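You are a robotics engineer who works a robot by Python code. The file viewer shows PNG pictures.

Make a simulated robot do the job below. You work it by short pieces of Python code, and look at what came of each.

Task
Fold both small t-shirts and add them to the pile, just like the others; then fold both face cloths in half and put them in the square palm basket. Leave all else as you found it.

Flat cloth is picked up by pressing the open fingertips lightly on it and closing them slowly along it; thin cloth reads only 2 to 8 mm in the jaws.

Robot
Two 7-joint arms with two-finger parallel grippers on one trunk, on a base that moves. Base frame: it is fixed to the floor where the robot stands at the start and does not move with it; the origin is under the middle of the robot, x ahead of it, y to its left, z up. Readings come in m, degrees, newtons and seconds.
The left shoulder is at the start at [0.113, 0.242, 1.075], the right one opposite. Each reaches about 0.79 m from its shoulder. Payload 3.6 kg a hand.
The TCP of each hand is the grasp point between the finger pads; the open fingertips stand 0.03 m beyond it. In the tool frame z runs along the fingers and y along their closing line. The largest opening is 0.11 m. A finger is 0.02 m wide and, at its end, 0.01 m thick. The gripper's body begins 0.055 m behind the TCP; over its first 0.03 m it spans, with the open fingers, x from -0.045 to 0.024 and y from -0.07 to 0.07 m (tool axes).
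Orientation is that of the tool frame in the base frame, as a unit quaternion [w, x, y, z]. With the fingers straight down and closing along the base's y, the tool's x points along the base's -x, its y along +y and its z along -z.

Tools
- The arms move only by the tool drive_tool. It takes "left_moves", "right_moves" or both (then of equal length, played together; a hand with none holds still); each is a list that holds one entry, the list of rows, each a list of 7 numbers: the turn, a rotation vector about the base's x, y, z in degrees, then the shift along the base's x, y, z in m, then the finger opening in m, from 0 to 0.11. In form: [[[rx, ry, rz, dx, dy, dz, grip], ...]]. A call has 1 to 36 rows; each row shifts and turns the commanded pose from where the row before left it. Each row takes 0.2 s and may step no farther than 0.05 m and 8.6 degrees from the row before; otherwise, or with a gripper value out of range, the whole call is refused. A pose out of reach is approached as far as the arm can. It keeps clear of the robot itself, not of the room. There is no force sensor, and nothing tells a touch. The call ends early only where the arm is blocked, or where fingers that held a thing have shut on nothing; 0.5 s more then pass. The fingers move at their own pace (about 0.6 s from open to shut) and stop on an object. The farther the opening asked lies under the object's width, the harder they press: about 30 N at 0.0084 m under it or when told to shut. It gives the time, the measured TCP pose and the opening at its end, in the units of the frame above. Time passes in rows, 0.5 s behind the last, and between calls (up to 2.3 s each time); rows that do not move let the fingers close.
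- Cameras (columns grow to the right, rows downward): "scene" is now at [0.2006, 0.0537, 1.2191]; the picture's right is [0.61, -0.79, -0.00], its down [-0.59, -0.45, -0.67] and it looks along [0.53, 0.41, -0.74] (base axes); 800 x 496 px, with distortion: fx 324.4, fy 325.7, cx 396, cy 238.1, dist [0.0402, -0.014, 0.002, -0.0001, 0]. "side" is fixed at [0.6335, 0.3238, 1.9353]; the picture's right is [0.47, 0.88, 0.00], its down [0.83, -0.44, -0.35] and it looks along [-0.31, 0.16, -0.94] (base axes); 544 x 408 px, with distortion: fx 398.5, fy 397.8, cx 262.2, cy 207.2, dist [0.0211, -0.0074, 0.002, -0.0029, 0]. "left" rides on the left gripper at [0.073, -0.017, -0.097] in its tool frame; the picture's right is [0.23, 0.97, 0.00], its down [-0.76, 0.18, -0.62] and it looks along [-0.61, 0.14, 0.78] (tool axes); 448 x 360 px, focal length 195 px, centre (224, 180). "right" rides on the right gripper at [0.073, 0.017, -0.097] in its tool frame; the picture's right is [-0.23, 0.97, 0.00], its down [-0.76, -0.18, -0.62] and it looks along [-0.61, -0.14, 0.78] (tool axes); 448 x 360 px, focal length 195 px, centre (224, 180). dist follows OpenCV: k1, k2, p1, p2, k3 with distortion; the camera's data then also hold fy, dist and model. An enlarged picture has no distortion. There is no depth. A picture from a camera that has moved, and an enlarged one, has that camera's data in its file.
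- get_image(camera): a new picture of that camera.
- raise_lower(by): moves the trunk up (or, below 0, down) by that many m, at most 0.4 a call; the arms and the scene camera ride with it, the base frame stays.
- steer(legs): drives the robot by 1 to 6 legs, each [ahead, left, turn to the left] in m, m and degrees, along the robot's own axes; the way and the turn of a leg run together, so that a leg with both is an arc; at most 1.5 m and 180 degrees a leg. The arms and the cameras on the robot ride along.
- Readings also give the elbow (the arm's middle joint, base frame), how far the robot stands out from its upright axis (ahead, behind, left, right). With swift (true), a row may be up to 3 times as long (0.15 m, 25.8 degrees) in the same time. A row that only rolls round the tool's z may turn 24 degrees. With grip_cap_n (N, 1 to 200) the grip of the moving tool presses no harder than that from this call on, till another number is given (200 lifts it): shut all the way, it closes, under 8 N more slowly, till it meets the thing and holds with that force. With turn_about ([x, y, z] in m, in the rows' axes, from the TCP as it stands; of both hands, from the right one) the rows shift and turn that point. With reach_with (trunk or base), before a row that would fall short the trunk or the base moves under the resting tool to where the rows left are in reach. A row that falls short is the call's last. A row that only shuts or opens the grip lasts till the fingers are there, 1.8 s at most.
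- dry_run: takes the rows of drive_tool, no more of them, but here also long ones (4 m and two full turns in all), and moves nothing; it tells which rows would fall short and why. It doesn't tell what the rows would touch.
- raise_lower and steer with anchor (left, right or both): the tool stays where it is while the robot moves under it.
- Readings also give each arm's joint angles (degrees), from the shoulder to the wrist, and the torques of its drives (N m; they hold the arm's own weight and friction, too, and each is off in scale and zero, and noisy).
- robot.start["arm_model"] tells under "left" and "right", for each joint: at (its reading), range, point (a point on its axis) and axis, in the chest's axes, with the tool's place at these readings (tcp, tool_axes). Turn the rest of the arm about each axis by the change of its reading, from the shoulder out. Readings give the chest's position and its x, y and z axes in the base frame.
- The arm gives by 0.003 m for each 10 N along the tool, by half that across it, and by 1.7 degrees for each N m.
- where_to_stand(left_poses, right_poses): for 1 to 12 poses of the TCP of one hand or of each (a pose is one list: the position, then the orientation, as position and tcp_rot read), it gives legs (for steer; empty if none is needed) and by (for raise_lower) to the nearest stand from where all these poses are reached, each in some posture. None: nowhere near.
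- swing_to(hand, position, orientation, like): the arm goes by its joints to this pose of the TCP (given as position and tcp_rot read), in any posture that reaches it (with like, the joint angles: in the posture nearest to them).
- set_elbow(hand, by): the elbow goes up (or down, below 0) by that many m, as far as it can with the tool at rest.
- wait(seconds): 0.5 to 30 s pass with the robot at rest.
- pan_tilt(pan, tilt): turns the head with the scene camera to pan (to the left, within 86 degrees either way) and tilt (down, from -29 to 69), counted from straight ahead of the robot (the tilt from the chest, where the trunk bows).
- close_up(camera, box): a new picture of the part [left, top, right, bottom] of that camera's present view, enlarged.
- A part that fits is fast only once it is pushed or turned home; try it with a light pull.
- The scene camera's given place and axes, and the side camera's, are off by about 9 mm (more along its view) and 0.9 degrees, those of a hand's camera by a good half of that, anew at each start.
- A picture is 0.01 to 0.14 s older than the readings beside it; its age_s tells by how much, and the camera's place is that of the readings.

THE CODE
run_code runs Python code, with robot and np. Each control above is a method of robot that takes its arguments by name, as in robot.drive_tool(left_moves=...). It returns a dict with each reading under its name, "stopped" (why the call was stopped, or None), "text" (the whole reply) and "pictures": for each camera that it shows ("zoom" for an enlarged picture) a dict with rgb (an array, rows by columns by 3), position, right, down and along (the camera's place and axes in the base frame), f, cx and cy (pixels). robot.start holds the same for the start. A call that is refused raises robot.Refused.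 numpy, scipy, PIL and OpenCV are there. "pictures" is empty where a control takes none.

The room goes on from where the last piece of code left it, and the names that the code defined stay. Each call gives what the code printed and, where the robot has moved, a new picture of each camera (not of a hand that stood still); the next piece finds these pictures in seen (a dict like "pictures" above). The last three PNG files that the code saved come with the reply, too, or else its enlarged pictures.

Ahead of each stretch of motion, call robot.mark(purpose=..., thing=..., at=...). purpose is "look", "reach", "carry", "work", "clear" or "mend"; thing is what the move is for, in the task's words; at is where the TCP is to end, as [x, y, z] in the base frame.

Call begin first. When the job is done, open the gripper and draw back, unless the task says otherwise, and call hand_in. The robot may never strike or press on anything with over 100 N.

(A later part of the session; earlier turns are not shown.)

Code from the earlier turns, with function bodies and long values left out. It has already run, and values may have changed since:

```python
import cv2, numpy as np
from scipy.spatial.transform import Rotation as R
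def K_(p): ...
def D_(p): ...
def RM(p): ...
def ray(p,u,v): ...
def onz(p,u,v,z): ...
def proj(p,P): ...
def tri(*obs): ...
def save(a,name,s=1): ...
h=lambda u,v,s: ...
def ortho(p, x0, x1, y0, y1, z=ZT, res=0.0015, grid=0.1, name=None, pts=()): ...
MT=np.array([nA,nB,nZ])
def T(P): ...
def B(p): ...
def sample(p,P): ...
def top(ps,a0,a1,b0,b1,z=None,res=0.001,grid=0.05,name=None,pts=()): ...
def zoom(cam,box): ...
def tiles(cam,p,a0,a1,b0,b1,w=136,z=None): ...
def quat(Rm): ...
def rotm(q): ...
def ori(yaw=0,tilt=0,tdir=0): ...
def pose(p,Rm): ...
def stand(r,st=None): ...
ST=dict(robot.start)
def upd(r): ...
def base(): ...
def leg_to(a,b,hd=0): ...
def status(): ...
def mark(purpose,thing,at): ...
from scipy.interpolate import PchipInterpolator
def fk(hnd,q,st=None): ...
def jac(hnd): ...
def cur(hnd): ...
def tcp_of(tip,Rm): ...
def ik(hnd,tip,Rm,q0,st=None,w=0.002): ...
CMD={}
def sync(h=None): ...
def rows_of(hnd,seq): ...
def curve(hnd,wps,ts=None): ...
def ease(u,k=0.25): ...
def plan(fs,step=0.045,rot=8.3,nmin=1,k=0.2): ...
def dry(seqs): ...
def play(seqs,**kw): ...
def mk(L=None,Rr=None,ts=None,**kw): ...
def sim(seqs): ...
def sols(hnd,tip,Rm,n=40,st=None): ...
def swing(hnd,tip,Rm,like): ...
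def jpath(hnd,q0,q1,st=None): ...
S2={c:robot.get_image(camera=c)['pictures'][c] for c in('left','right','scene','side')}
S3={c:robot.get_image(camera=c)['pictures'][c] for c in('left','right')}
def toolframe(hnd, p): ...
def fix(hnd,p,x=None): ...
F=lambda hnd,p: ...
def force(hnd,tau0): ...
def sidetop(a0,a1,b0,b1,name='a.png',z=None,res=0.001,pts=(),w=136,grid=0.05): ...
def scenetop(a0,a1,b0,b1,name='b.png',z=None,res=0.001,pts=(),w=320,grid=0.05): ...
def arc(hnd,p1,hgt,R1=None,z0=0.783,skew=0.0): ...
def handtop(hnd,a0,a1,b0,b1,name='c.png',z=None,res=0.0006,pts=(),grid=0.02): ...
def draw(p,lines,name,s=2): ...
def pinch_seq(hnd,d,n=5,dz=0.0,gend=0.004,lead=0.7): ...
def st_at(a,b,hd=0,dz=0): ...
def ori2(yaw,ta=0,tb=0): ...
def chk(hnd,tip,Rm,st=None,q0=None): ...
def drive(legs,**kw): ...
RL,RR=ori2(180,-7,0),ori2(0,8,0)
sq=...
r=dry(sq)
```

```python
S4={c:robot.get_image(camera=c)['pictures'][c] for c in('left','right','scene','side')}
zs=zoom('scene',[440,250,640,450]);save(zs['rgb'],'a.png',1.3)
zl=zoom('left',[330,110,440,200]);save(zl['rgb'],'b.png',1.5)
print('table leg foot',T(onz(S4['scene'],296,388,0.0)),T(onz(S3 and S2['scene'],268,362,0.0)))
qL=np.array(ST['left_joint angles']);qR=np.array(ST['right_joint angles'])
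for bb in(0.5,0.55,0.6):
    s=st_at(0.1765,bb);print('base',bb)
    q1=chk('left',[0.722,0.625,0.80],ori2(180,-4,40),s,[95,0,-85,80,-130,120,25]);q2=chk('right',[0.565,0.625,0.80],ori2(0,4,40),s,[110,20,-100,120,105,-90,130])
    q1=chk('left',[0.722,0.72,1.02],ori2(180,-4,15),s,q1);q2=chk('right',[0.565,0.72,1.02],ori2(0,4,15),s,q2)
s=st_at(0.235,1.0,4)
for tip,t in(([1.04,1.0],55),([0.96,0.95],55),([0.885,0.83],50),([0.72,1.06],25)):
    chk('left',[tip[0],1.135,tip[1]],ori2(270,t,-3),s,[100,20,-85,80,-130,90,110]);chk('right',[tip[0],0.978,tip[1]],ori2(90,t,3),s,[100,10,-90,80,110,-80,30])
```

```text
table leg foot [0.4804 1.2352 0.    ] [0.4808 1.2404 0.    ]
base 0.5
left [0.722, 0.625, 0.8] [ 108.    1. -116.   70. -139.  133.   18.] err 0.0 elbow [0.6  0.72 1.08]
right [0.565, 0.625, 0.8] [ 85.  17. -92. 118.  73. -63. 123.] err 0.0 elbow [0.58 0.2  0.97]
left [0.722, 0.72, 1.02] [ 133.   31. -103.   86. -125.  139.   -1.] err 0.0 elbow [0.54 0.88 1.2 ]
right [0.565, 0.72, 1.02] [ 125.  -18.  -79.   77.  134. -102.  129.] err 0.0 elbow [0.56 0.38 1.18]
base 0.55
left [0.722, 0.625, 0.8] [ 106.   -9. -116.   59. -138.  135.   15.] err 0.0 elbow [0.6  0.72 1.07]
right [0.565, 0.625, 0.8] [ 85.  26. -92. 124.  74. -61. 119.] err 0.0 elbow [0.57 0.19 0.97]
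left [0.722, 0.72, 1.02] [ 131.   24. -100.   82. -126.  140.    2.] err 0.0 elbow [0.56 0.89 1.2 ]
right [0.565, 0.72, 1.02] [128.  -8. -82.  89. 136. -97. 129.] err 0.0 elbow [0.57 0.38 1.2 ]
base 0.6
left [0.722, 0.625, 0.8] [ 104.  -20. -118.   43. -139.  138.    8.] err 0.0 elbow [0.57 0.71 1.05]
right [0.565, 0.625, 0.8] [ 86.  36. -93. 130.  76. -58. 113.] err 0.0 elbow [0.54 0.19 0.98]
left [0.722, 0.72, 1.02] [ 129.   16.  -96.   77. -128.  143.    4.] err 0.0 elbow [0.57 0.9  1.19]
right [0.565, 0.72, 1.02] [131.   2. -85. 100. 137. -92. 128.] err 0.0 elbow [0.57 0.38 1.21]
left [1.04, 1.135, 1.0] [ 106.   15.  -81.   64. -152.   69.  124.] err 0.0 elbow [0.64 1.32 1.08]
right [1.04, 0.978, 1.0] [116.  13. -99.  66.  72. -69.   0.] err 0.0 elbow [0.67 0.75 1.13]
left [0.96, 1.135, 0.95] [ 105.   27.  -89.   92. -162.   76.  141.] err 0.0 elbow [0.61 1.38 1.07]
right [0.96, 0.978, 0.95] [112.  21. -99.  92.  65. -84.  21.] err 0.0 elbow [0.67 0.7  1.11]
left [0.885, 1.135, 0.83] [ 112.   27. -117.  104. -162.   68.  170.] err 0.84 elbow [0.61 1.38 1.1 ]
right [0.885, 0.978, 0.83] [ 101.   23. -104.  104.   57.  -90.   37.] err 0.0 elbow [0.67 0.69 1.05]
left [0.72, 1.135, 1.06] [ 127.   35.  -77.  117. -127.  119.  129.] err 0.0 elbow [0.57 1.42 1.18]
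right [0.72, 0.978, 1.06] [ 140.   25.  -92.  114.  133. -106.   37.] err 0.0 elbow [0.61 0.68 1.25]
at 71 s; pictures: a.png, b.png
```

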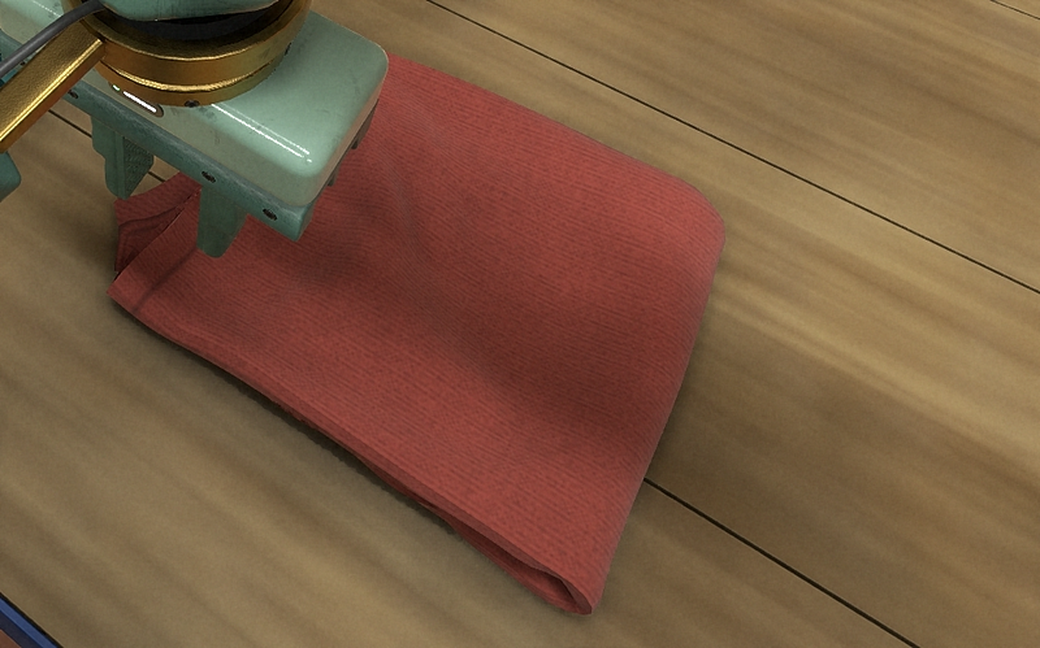

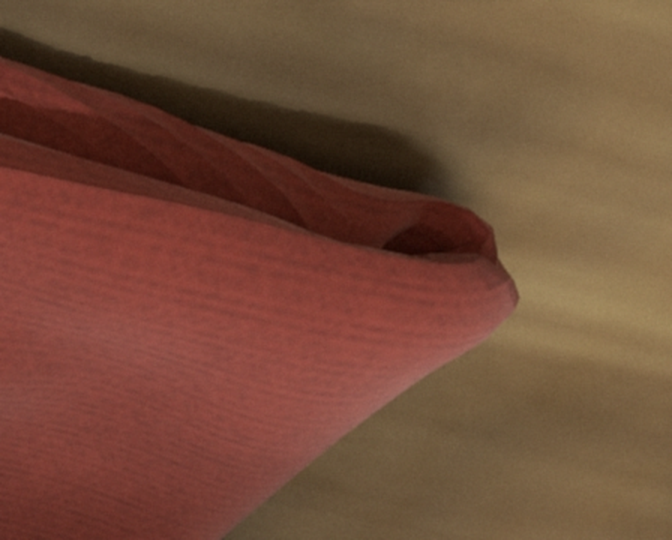

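```python
mark('reach','folded red t-shirt, corners of its fold',[0.72,0.596,0.83])
drive([leg_to(0.1765,0.55,-0.7)])
RL,RR=ori2(180,-4,40),ori2(0,4,40)
sq=mk(L=[([0.716,0.635,0.85],ori2(180,-5,25),0.05),([0.718,0.612,0.808],RL)],Rr=[([0.57,0.63,0.85],ori2(0,5,25),0.05),([0.568,0.612,0.808],RR)],step=0.035)
r=dry(sq)
if 'every row' in r['text']:
    play(sq);status()
    save(zoom('left',[130,50,330,210])['rgb'],'b.png',1.8);save(zoom('right',[130,50,330,210])['rgb'],'c.png',1.8);sidetop(0.45,0.85,0.5,0.95,z=0.792,res=0.0006);
```

```text
base [ 0.1763  0.5451 -0.5   ]
7 rows: every row is in reach
left cmd [0.718 0.612 0.808] is [0.7181 0.6121 0.8074] gap 0.049 tau [16.99, 0.31, 5.45, -2.28]
right cmd [0.568 0.612 0.808] is [0.568  0.6122 0.8084] gap 0.049 tau [15.69, -0.86, 5.64, 1.07]
t 74.6 base [ 0.1763  0.5451 -0.4   ] chest [0.2723 0.5414 1.0796]
left tcp [0.7202 0.5929 0.8303] tip [0.7181 0.6121 0.8074] z [-0.07  0.64 -0.76] y [-0.02 -0.77 -0.64] gap 0.049
   q [107.4, -8.5, -116.0, 60.7, -137.3, 136.3, 15.5] tau [16.99, 0.31, 5.45, -2.28, -0.17, 0.21, 0.06] elbow [0.598 0.707 1.074]
right tcp [0.566  0.5929 0.8313] tip [0.568  0.6122 0.8084] z [ 0.07  0.64 -0.76] y [-0.02  0.77  0.64] gap 0.049
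   q [94.1, 26.2, -99.5, 124.9, 73.6, -53.4, 120.2] tau [15.69, -0.86, 5.64, 1.07, -0.1, 0.2, 0.03] elbow [0.573 0.185 1.015]
at 75 s; pictures: scene, right, left, side, b.png, c.png, a.png
```

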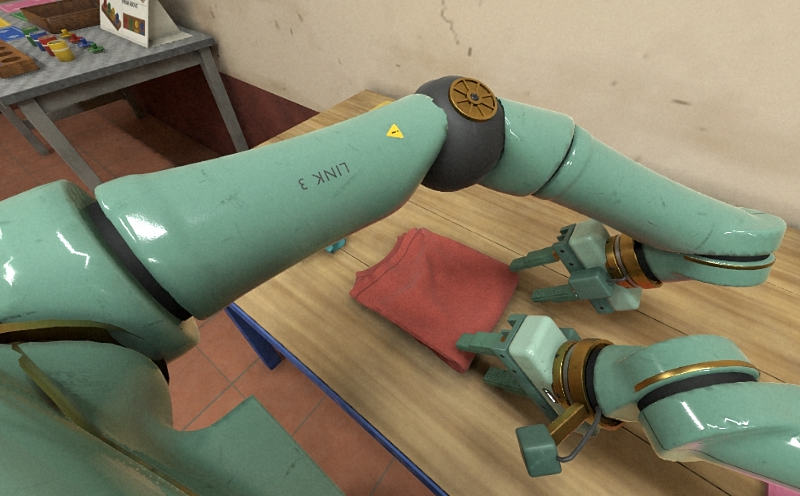

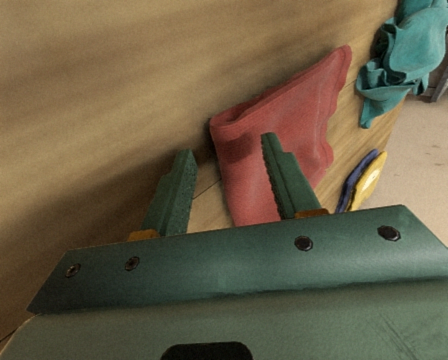

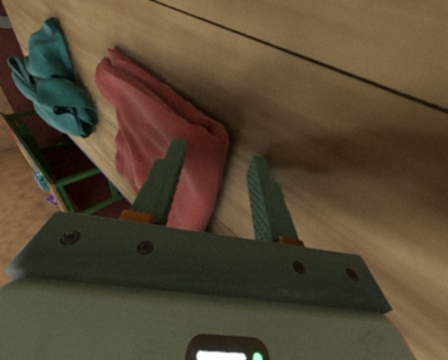

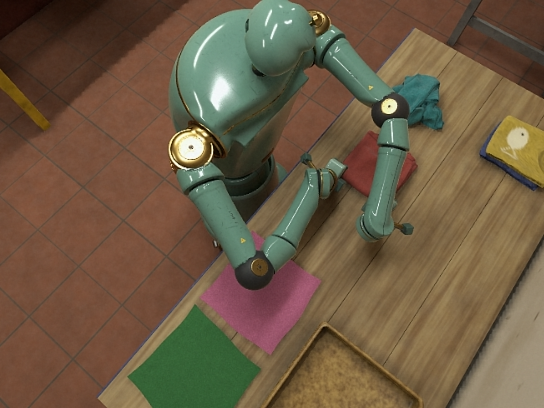

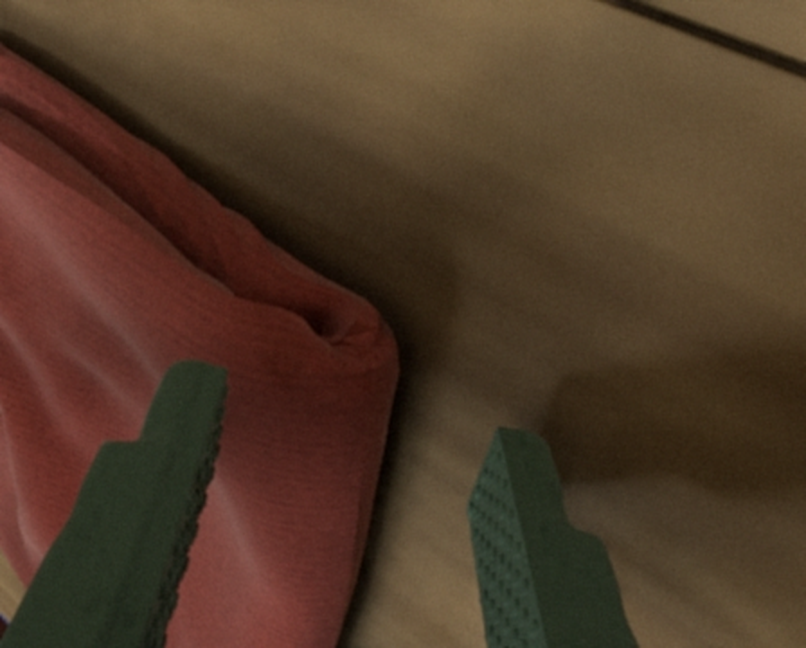

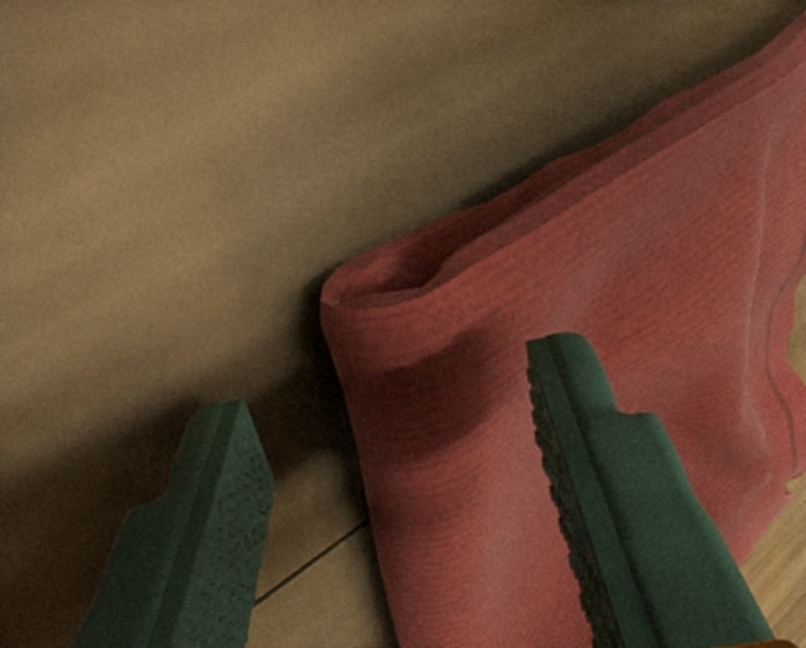

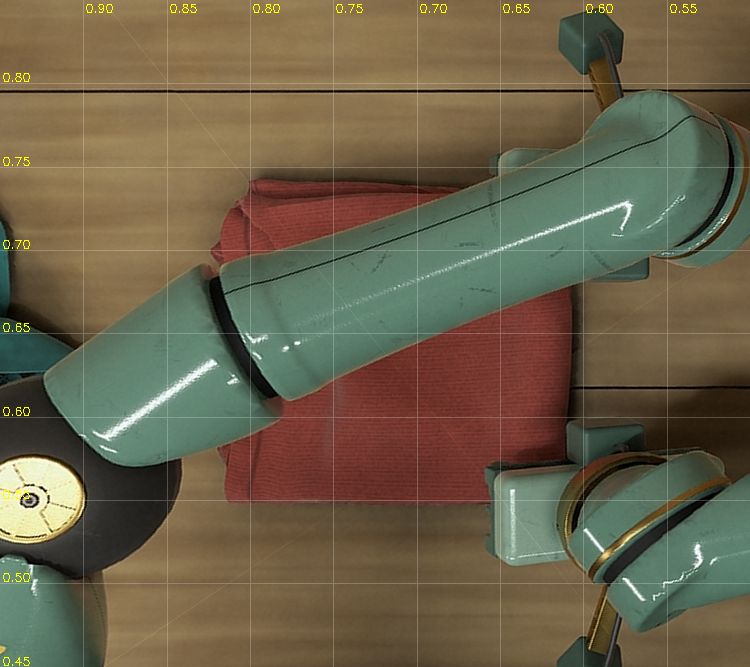

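```python
mark('reach','folded red t-shirt, corners of its fold',[0.72,0.622,0.825])
sq=mk(L=[([0.719,0.618,0.8022],),([0.72,0.643,0.8015],)],Rr=[([0.567,0.618,0.8022],),([0.566,0.643,0.8015],)],step=0.009)
play(sq)
save(zoom('left',[130,50,330,210])['rgb'],'b.png',1.8);save(zoom('right',[130,50,330,210])['rgb'],'c.png',1.8);
```

```text
left cmd [0.72   0.643  0.8015] is [0.7196 0.6416 0.8025] gap 0.049 tau [15.83, 2.43, 4.14, -1.47]
right cmd [0.566  0.643  0.8015] is [0.566  0.6432 0.8015] gap 0.049 tau [16.19, -0.83, 5.99, 1.51]
at 76 s; pictures: scene, right, left, side, b.png, c.png
```

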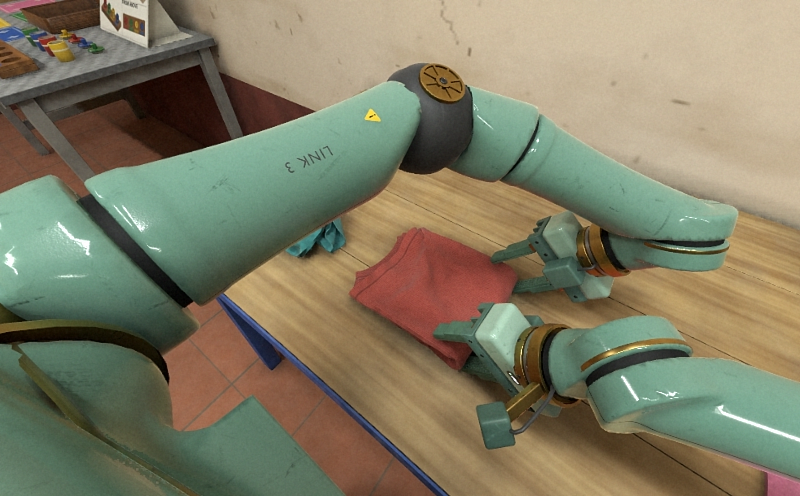

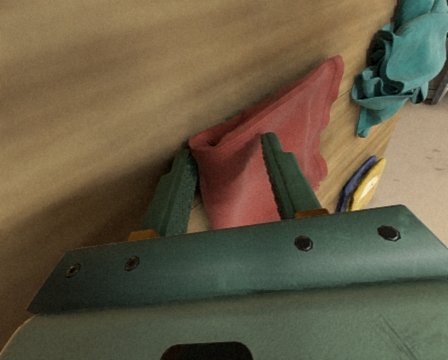

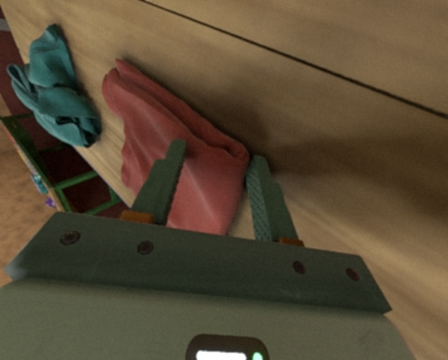

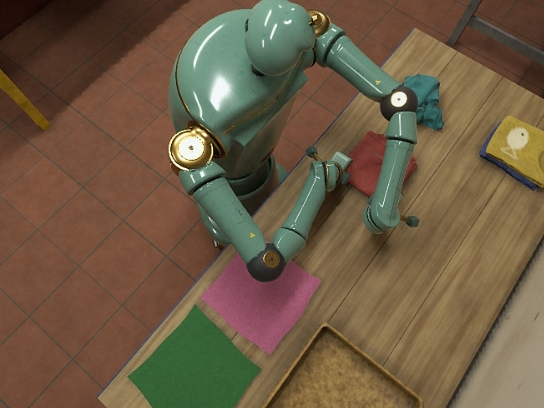

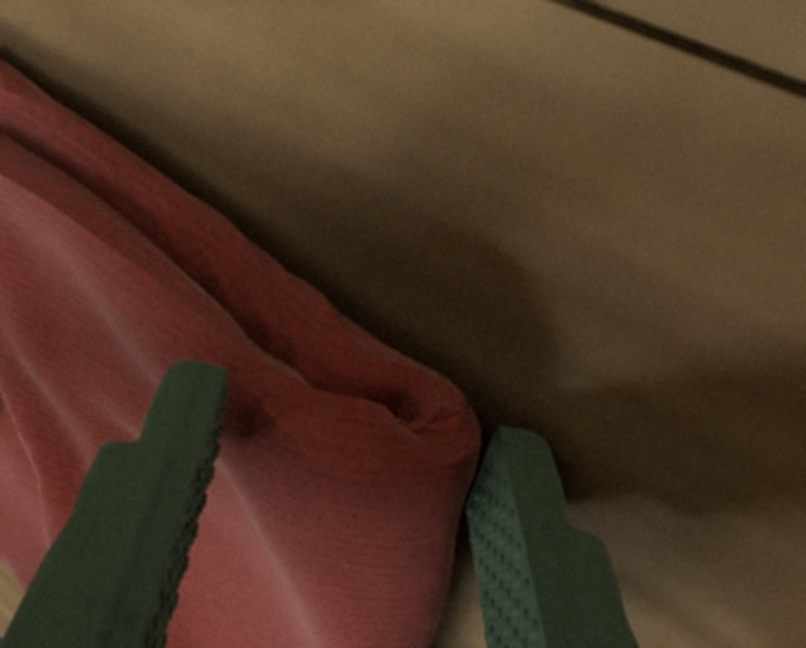

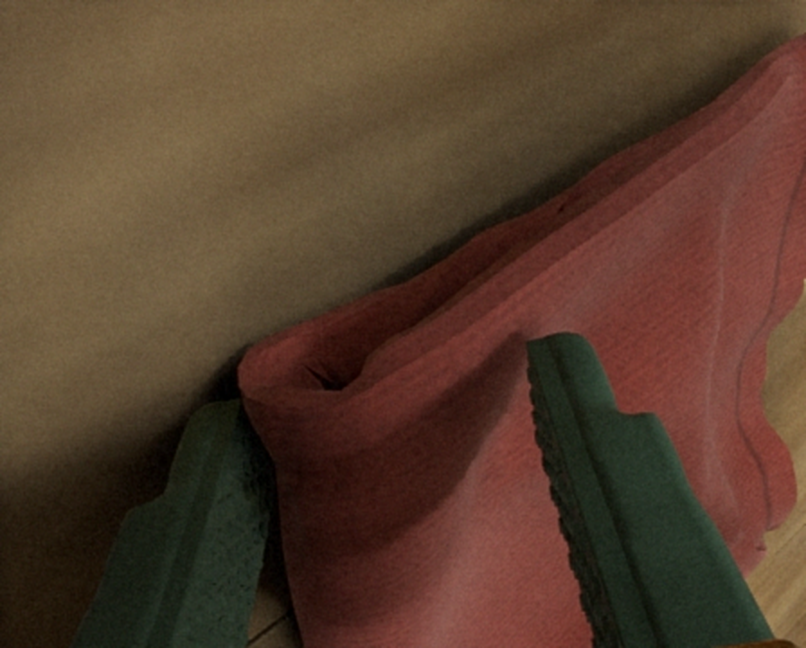

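```python
def scoop_seq(hnd,adv,n=6,gend=0.007,dz=0.0,lead=0.9):
    p,Rm,g=CMD[hnd]; y=(MT@Rm)[:,1]; y=-y if y[2]>0 else y   # toward the lower finger
    out=[]
    for i in range(1,n+2):
        u=min(1,i/n); v=np.clip((i-lead)/n,0,1); gi=g+(gend-g)*v
        sh=y*(g-gend)/2; sh=np.array([sh[0]*u,sh[1]*u,sh[2]*np.clip((i-0.3)/n,0,1)])
        out.append((p+sh+np.array([adv[0],adv[1],dz])*u,Rm,gi if gi>0.0095 else 0.0))
    out.append((out[-1][0],Rm,0.0)); return out
mark('work','folded red t-shirt, pinch its fold',[0.72,0.616,0.81])
play({'left':scoop_seq('left',[0,0.009],dz=0.001),'right':scoop_seq('right',[0,0.009])})
save(zoom('left',[130,50,330,210])['rgb'],'b.png',1.8);save(zoom('right',[130,50,330,210])['rgb'],'c.png',1.8);save(zoom('scene',[330,200,590,420])['rgb'],'a.png',1.2)
```

```text
left cmd [0.7195 0.6355 0.7887] is [0.7194 0.6359 0.7909] gap 0.0081 tau [14.61, -0.42, 5.38, -1.0]
right cmd [0.5665 0.6355 0.7877] is [0.5668 0.6359 0.7896] gap 0.0085 tau [15.39, -0.56, 4.85, 1.07]
at 83 s; pictures: scene, right, left, side, b.png, c.png, a.png
```

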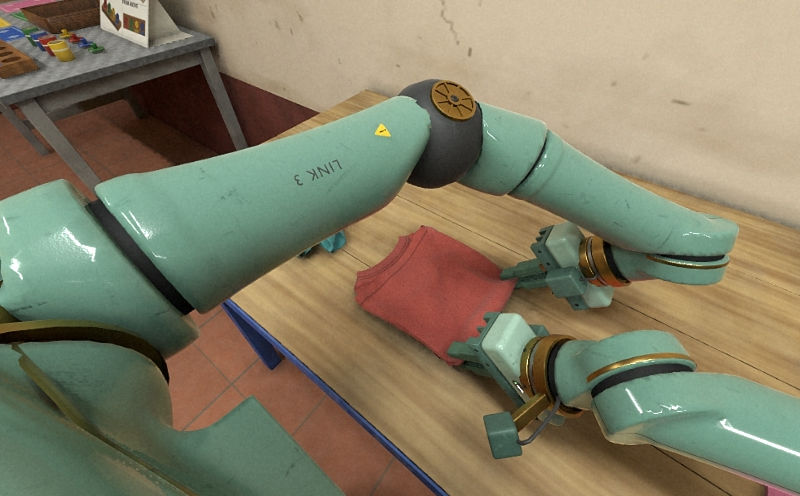

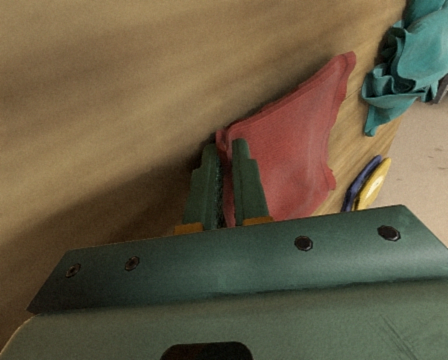

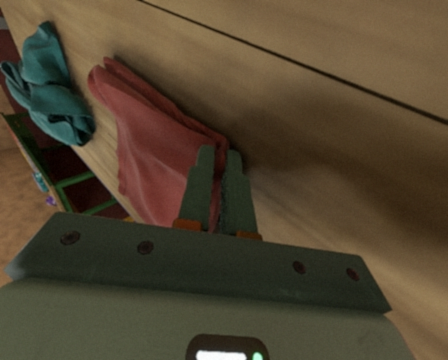

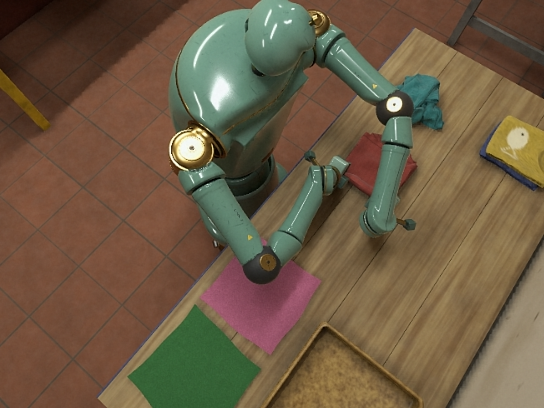

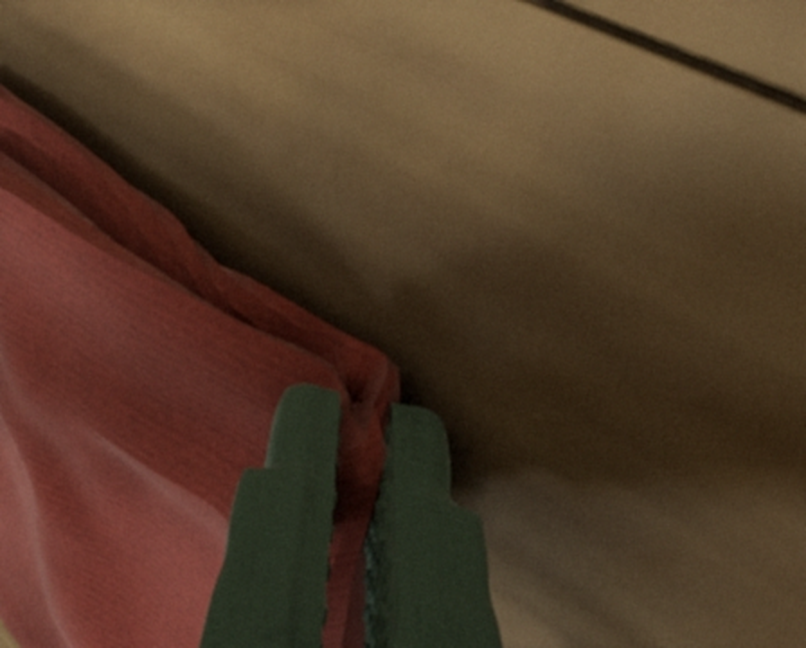

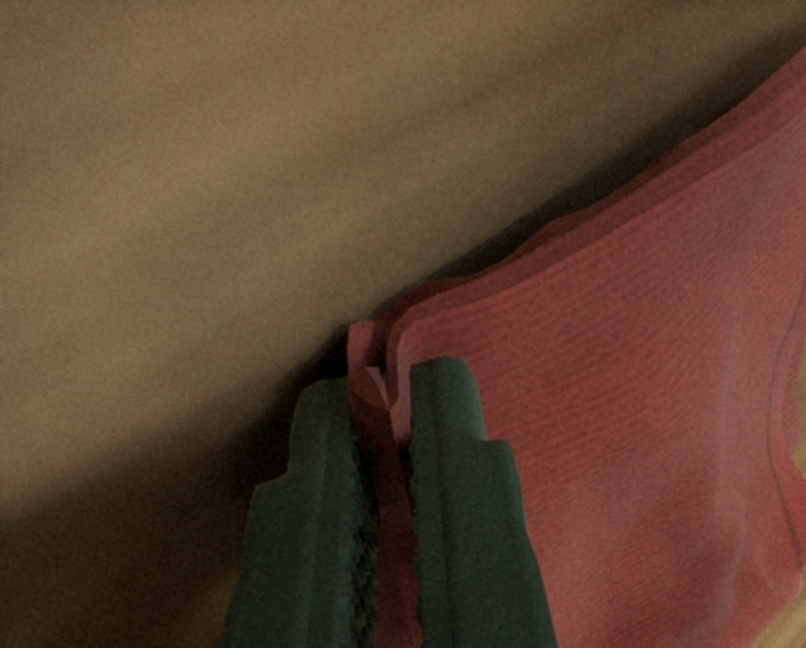

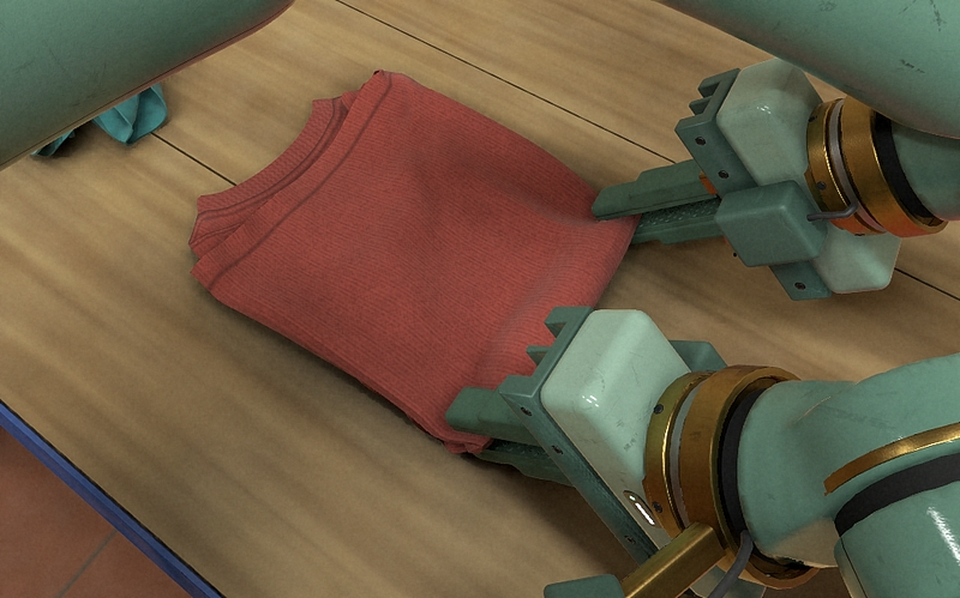

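```python
def pair(c,psi,t,half,lean=4,yl=180,yr=0):
    Rz=R.from_euler('z',psi,degrees=True).as_matrix(); e=Rz@np.array([1.,0,0])
    return (np.array(c)+half*e,Rz@ori2(yl,-lean,t)),(np.array(c)-half*e,Rz@ori2(yr,lean,t))
def pair_fs(keys,ts,half,g=0.0,**kw):
    t=np.r_[0,ts]/ts[-1]; f=PchipInterpolator(t,np.array(keys,float))
    def mkf(i):
        def fn(s):
            v=f(s); p,Rm=pair(v[:3],v[3],v[4],half,**kw)[i]; return p,Rm,g
        return fn
    return {'left':mkf(0),'right':mkf(1)}
# best stand for the lay-down
lay=[([1.05,1.056,1.01],-50),([0.97,1.056,0.95],-52),([0.89,1.056,0.835],-45)]
for bb,hd in((0.9,8),(0.93,8),(0.95,5),(0.97,4),(0.9,14),(0.95,10)):
    s=st_at(0.235,bb,hd);out=[]
    for c,t in lay:
        pl,pr=pair(c,90,t,0.0765)
        ql,e1=ik('left',*pl,np.array([100,20,-85,80,-140,80,130.]),s);qr,e2=ik('right',*pr,np.array([110,10,-95,80,70,-70,20.]),s)
        out.append((ql[[3,4,6]].round().tolist(),round(e1,1),qr[[1,3]].round().tolist(),round(e2,1)))
    print(bb,hd,out)
keys=[[0.643,0.6355,0.789,0,40],[0.643,0.655,0.88,0,35],[0.65,0.685,0.99,0,18],[0.67,0.66,1.07,28,0],[0.71,0.61,1.095,82,-20]]
sq=plan(pair_fs(keys,[3,6.5,10.5,17],0.0765),step=0.04,rot=7,k=0.15)
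r=dry(sq)
if 'every row' in r['text']:
    mark('carry','folded red t-shirt, to the pile',[0.87,1.056,0.86])
    play(sq);status()
    save(zoom('side',[300,100,500,260])['rgb'],'a.png',1.8)
```

```text
0.9 8 [([49.0, -133.0, 103.0], np.float64(0.0), [-4.0, 39.0], np.float64(0.0)), ([85.0, -150.0, 127.0], np.float64(0.0), [8.0, 76.0], np.float64(0.0)), ([101.0, -159.0, 137.0], np.float64(0.0), [10.0, 90.0], np.float64(0.0))]
0.93 8 [([48.0, -135.0, 106.0], np.float64(0.0), [4.0, 49.0], np.float64(0.0)), ([85.0, -152.0, 130.0], np.float64(0.0), [14.0, 82.0], np.float64(0.0)), ([101.0, -161.0, 139.0], np.float64(0.0), [15.0, 95.0], np.float64(0.0))]
0.95 5 [([54.0, -138.0, 111.0], np.float64(0.0), [1.0, 46.0], np.float64(0.0)), ([88.0, -154.0, 132.0], np.float64(0.0), [12.0, 81.0], np.float64(0.0)), ([103.0, -162.0, 145.0], np.float64(0.0), [14.0, 94.0], np.float64(0.0))]
0.97 4 [([56.0, -139.0, 114.0], np.float64(0.0), [3.0, 48.0], np.float64(0.0)), ([89.0, -156.0, 134.0], np.float64(0.0), [14.0, 82.0], np.float64(0.0)), ([104.0, -162.0, 150.0], np.float64(0.0), [16.0, 96.0], np.float64(0.0))]
0.9 14 [([26.0, -128.0, 91.0], np.float64(0.0), [11.0, 56.0], np.float64(0.0)), ([76.0, -147.0, 124.0], np.float64(0.0), [19.0, 86.0], np.float64(0.0)), ([94.0, -157.0, 134.0], np.float64(0.0), [19.0, 98.0], np.float64(0.0))]
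0.95 10 [([41.0, -134.0, 105.0], np.float64(0.0), [12.0, 58.0], np.float64(0.0)), ([81.0, -152.0, 130.0], np.float64(0.0), [21.0, 88.0], np.float64(0.0)), ([97.0, -162.0, 140.0], np.float64(0.0), [22.0, 101.0], np.float64(0.0))]
30 rows: every row is in reach
left cmd [0.7206 0.6858 1.095 ] is [0.7208 0.6855 1.0952] gap 0.0063 tau [14.79, -0.47, 6.85, -1.4]
right cmd [0.6994 0.5342 1.095 ] is [0.6995 0.5348 1.0953] gap 0.0076 tau [19.02, 1.38, 5.87, -1.38]
t 90.3 base [ 0.1763  0.545  -0.4   ] chest [0.2722 0.5413 1.0805]
left tcp [0.711  0.6889 1.1233] tip [0.7208 0.6855 1.0952] z [ 0.33 -0.11 -0.94] y [ 0.93 -0.12  0.34] gap 0.0063
   q [119.6, 35.7, -65.8, 101.1, -137.0, 134.6, 99.2] tau [14.79, -0.47, 6.85, -1.4, -0.23, -0.21, 0.01] elbow [0.552 0.941 1.155]
right tcp [0.6891 0.5341 1.1234] tip [0.6995 0.5348 1.0953] z [ 0.35  0.02 -0.94] y [-0.93  0.15 -0.34] gap 0.0076
   q [124.6, 10.4, -71.3, 90.2, 141.2, -136.6, 49.0] tau [19.02, 1.38, 5.87, -1.38, -0.17, -0.23, -0.05] elbow [0.579 0.266 1.189]
at 90 s; pictures: scene, right, left, side, a.png
```

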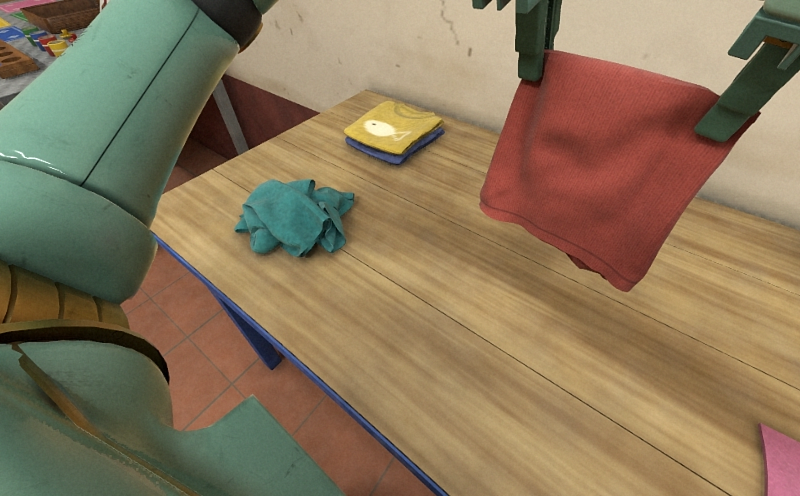

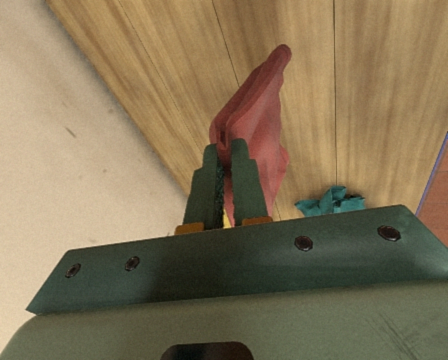

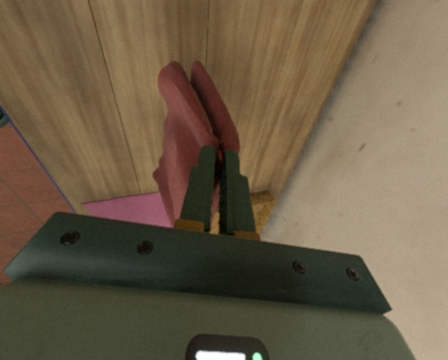

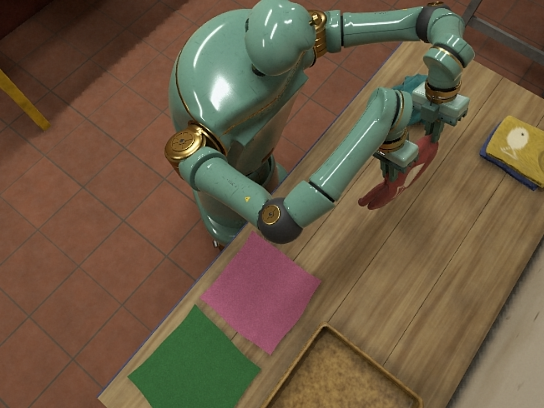

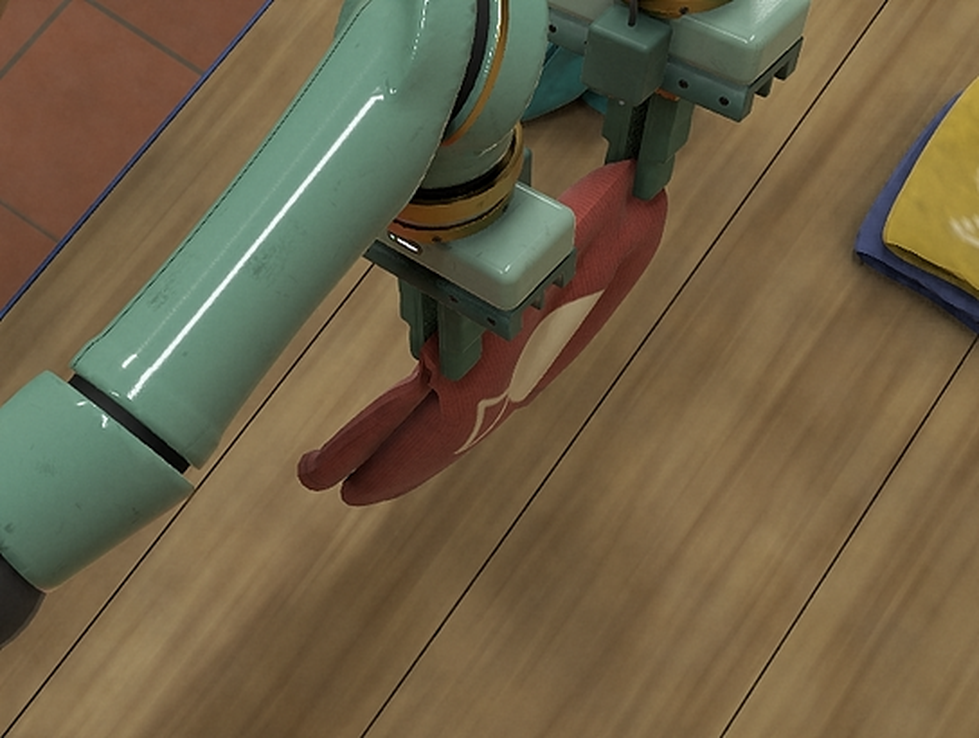

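```python
drive([leg_to(0.235,0.93,8)]);status()
def bottom():
    pass
Zp=scenetop(0.8,1.17,0.9,1.25,z=0.81,res=0.0005,name='b.png',w=200)
save(zoom('side',[380,20,544,200])['rgb'],'a.png',1.8)
```

```text
base [0.2349 0.9328 8.6   ]
t 95.5 base [0.2349 0.9328 8.6   ] chest [0.3288 0.9436 1.0802]
left tcp [0.738  1.1592 1.1235] tip [0.7483 1.1573 1.0954] z [ 0.34 -0.06 -0.94] y [0.94 0.03 0.34] gap 0.0063
   q [119.6, 35.8, -65.8, 101.2, -137.0, 134.6, 99.2] tau [15.26, -0.2, 6.95, -1.52, -0.21, -0.24, 0.05] elbow [0.542 1.382 1.155]
right tcp [0.7417 1.0025 1.1232] tip [0.7518 1.0048 1.0951] z [ 0.34  0.08 -0.94] y [-0.94 -0.   -0.34] gap 0.0076
   q [124.6, 10.4, -71.3, 90.2, 141.2, -136.6, 49.0] tau [18.92, 1.39, 5.63, -1.4, -0.2, -0.22, 0.07] elbow [0.674 0.721 1.189]
at 96 s; pictures: scene, right, left, side, b.png, a.png
```

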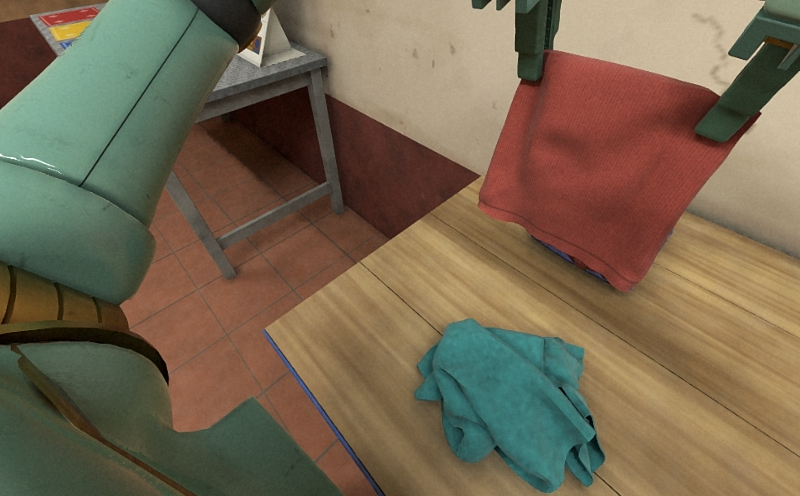

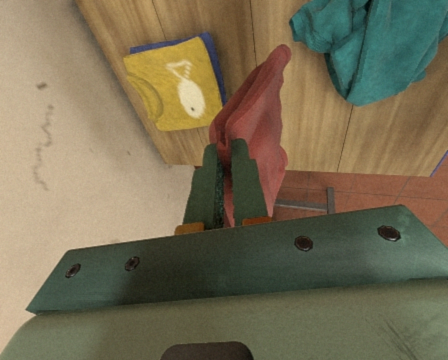

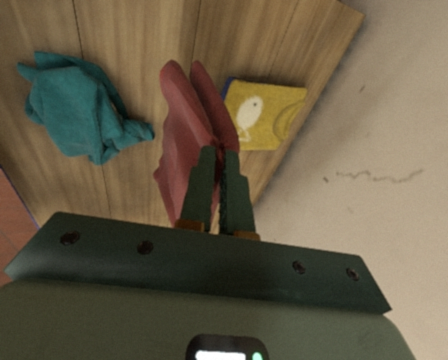

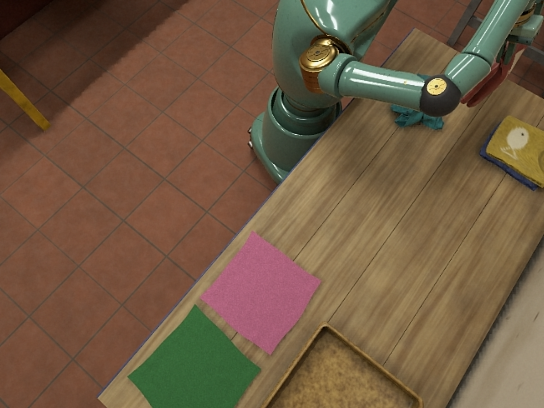

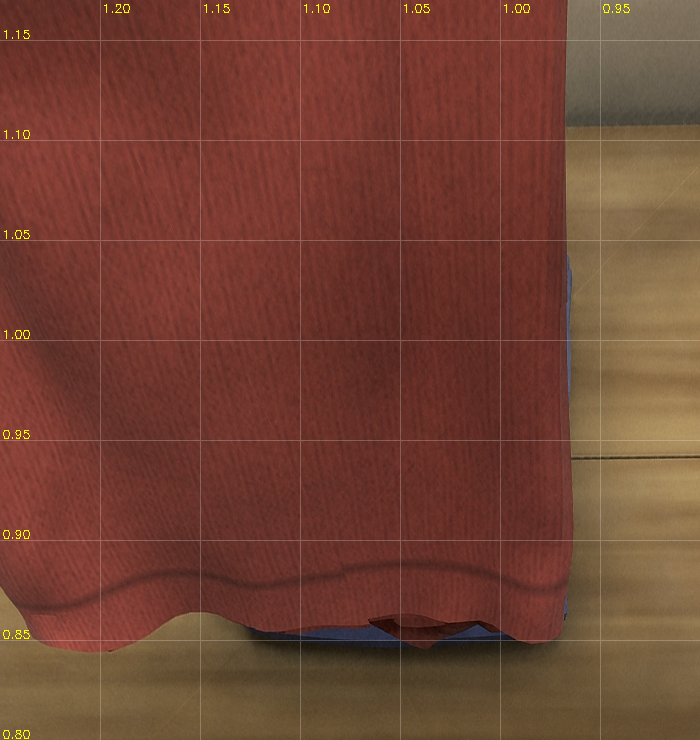

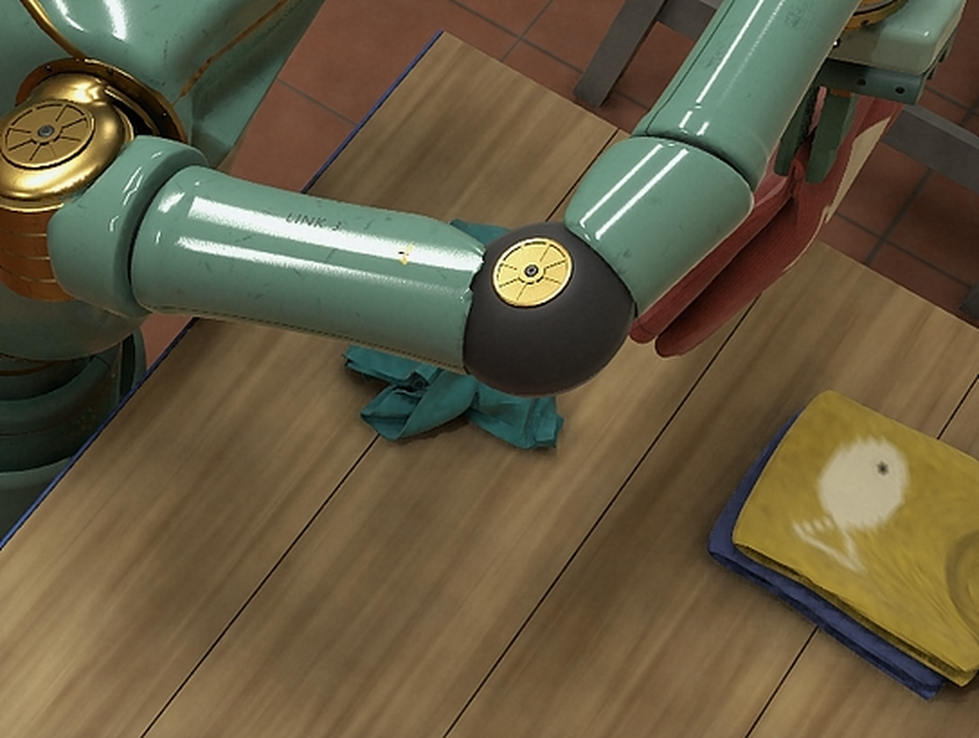

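```python
S5={c:robot.get_image(camera=c)['pictures'][c] for c in('left','right','scene','side')}
zr=F('right',zoom('right',[110,20,240,140]));zl=F('left',zoom('left',[200,60,330,164]))
top(zr,0.82,1.17,0.9,1.22,z=0.81,res=0.0006,name='a.png',grid=0.02);top(zl,0.82,1.17,0.9,1.22,z=0.81,res=0.0006,name='b.png',grid=0.02);
X,e=tri((F('right',S5['right']),193,107.5),(F('left',S5['left']),255,103));print('eye',T(X),e)
X,e=tri((F('right',S5['right']),286,46),(S5['scene'],626,290));print('hem corner right',T(X),e)
X,e=tri((F('left',S5['left']),170,63),(S5['scene'],480,206));print('hem corner left',T(X),e)
zh2=zoom('scene',[400,305,620,496]);save(zh2['rgb'],'c.png',1.4)
zh3=F('right',zoom('right',[280,0,448,130]));zh4=F('left',zoom('left',[5,40,165,170]))
```

```text
eye [0.954  1.0939 0.8029] [0.0034, 0.0034]
hem corner right [0.73   0.9815 0.9296] [0.0025, 0.0025]
hem corner left [0.7339 1.1701 0.9235] [0.0014, 0.0014]
at 97 s; pictures: a.png, b.png, c.png
```

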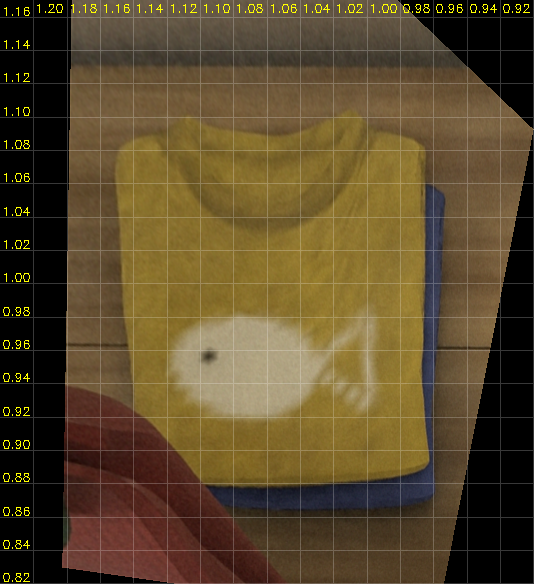

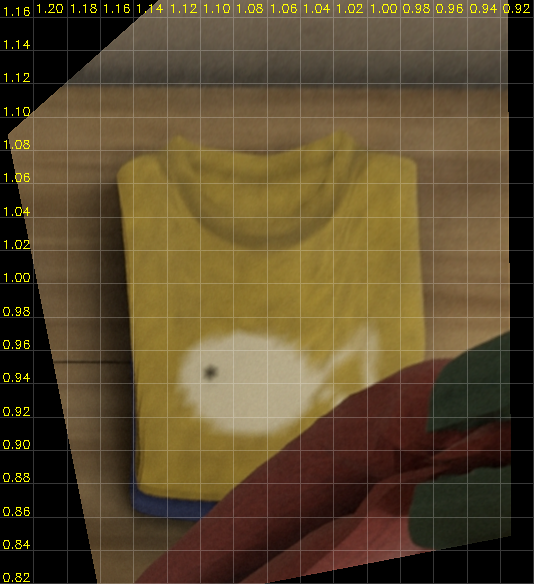

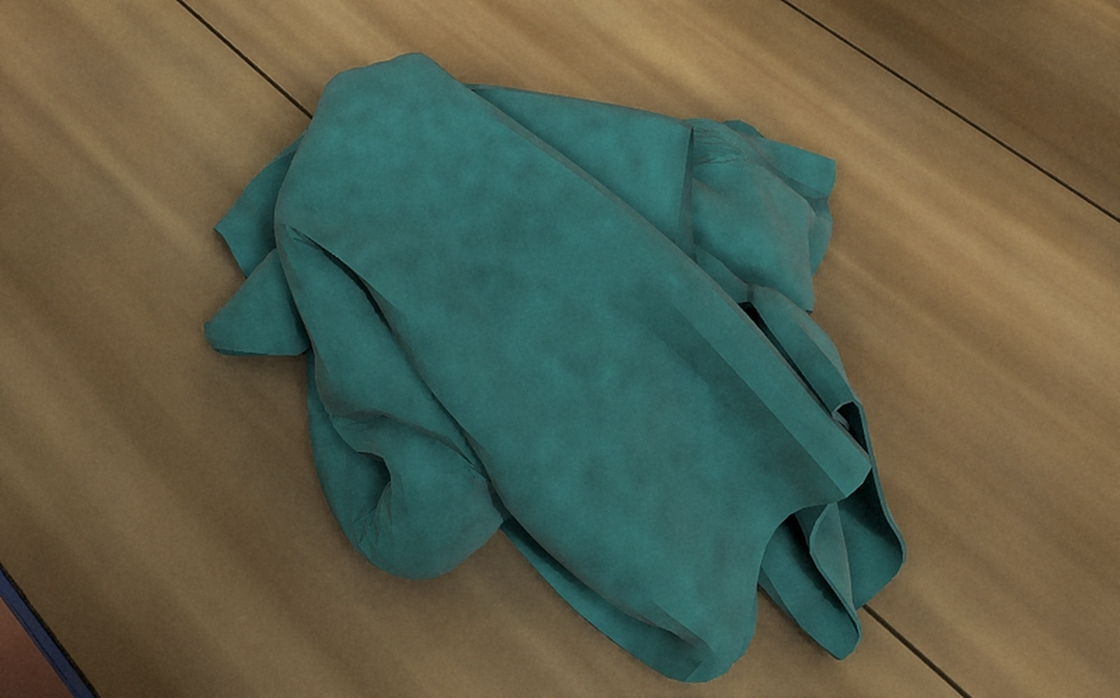

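```python
c0=(CMD['left'][0]+CMD['right'][0])/2
keys=[[*c0,91,-20],[0.93,1.066,1.075,90,-45],[1.06,1.061,1.035,90,-62],[1.04,1.061,0.995,90,-62],[1.0,1.061,0.945,90,-60]]
sq=plan(pair_fs(keys,[5,10,12,15],0.0765),step=0.035,rot=7,k=0.15)
r=dry(sq)
if 'every row' in r['text']:
    play(sq);status()
    save(zoom('side',[420,60,544,200])['rgb'],'a.png',1.6);save(zoom('right',[100,0,448,280])['rgb'],'b.png',1.8)
```

```text
18 rows: every row is in reach
left cmd [1.     1.1375 0.945 ] is [0.9994 1.1366 0.9449] gap 0.0058 tau [19.33, 0.04, 7.74, 0.99]
right cmd [1.     0.9845 0.945 ] is [0.9998 0.9841 0.9445] gap 0.0075 tau [23.71, -1.7, 5.82, 1.92]
t 101.0 base [0.2349 0.9328 8.5   ] chest [0.3287 0.9433 1.0807]
left tcp [0.9734 1.1383 0.9597] tip [0.9994 1.1366 0.9449] z [ 0.87 -0.05 -0.49] y [0.5  0.03 0.87] gap 0.0058
   q [94.0, 24.5, -76.5, 79.7, -163.9, 63.1, 131.0] tau [19.33, 0.04, 7.74, 0.99, -0.45, -0.61, -0.05] elbow [0.585 1.33  1.026]
right tcp [0.9738 0.9825 0.9595] tip [0.9998 0.9841 0.9445] z [ 0.86  0.06 -0.5 ] y [-0.5   0.03 -0.86] gap 0.0075
   q [89.2, 11.8, -69.9, 78.4, 43.6, -91.6, 7.5] tau [23.71, -1.7, 5.82, 1.92, -0.49, -0.18, -0.06] elbow [0.687 0.715 1.001]
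at 101 s; pictures: scene, right, left, side, a.png, b.png
```

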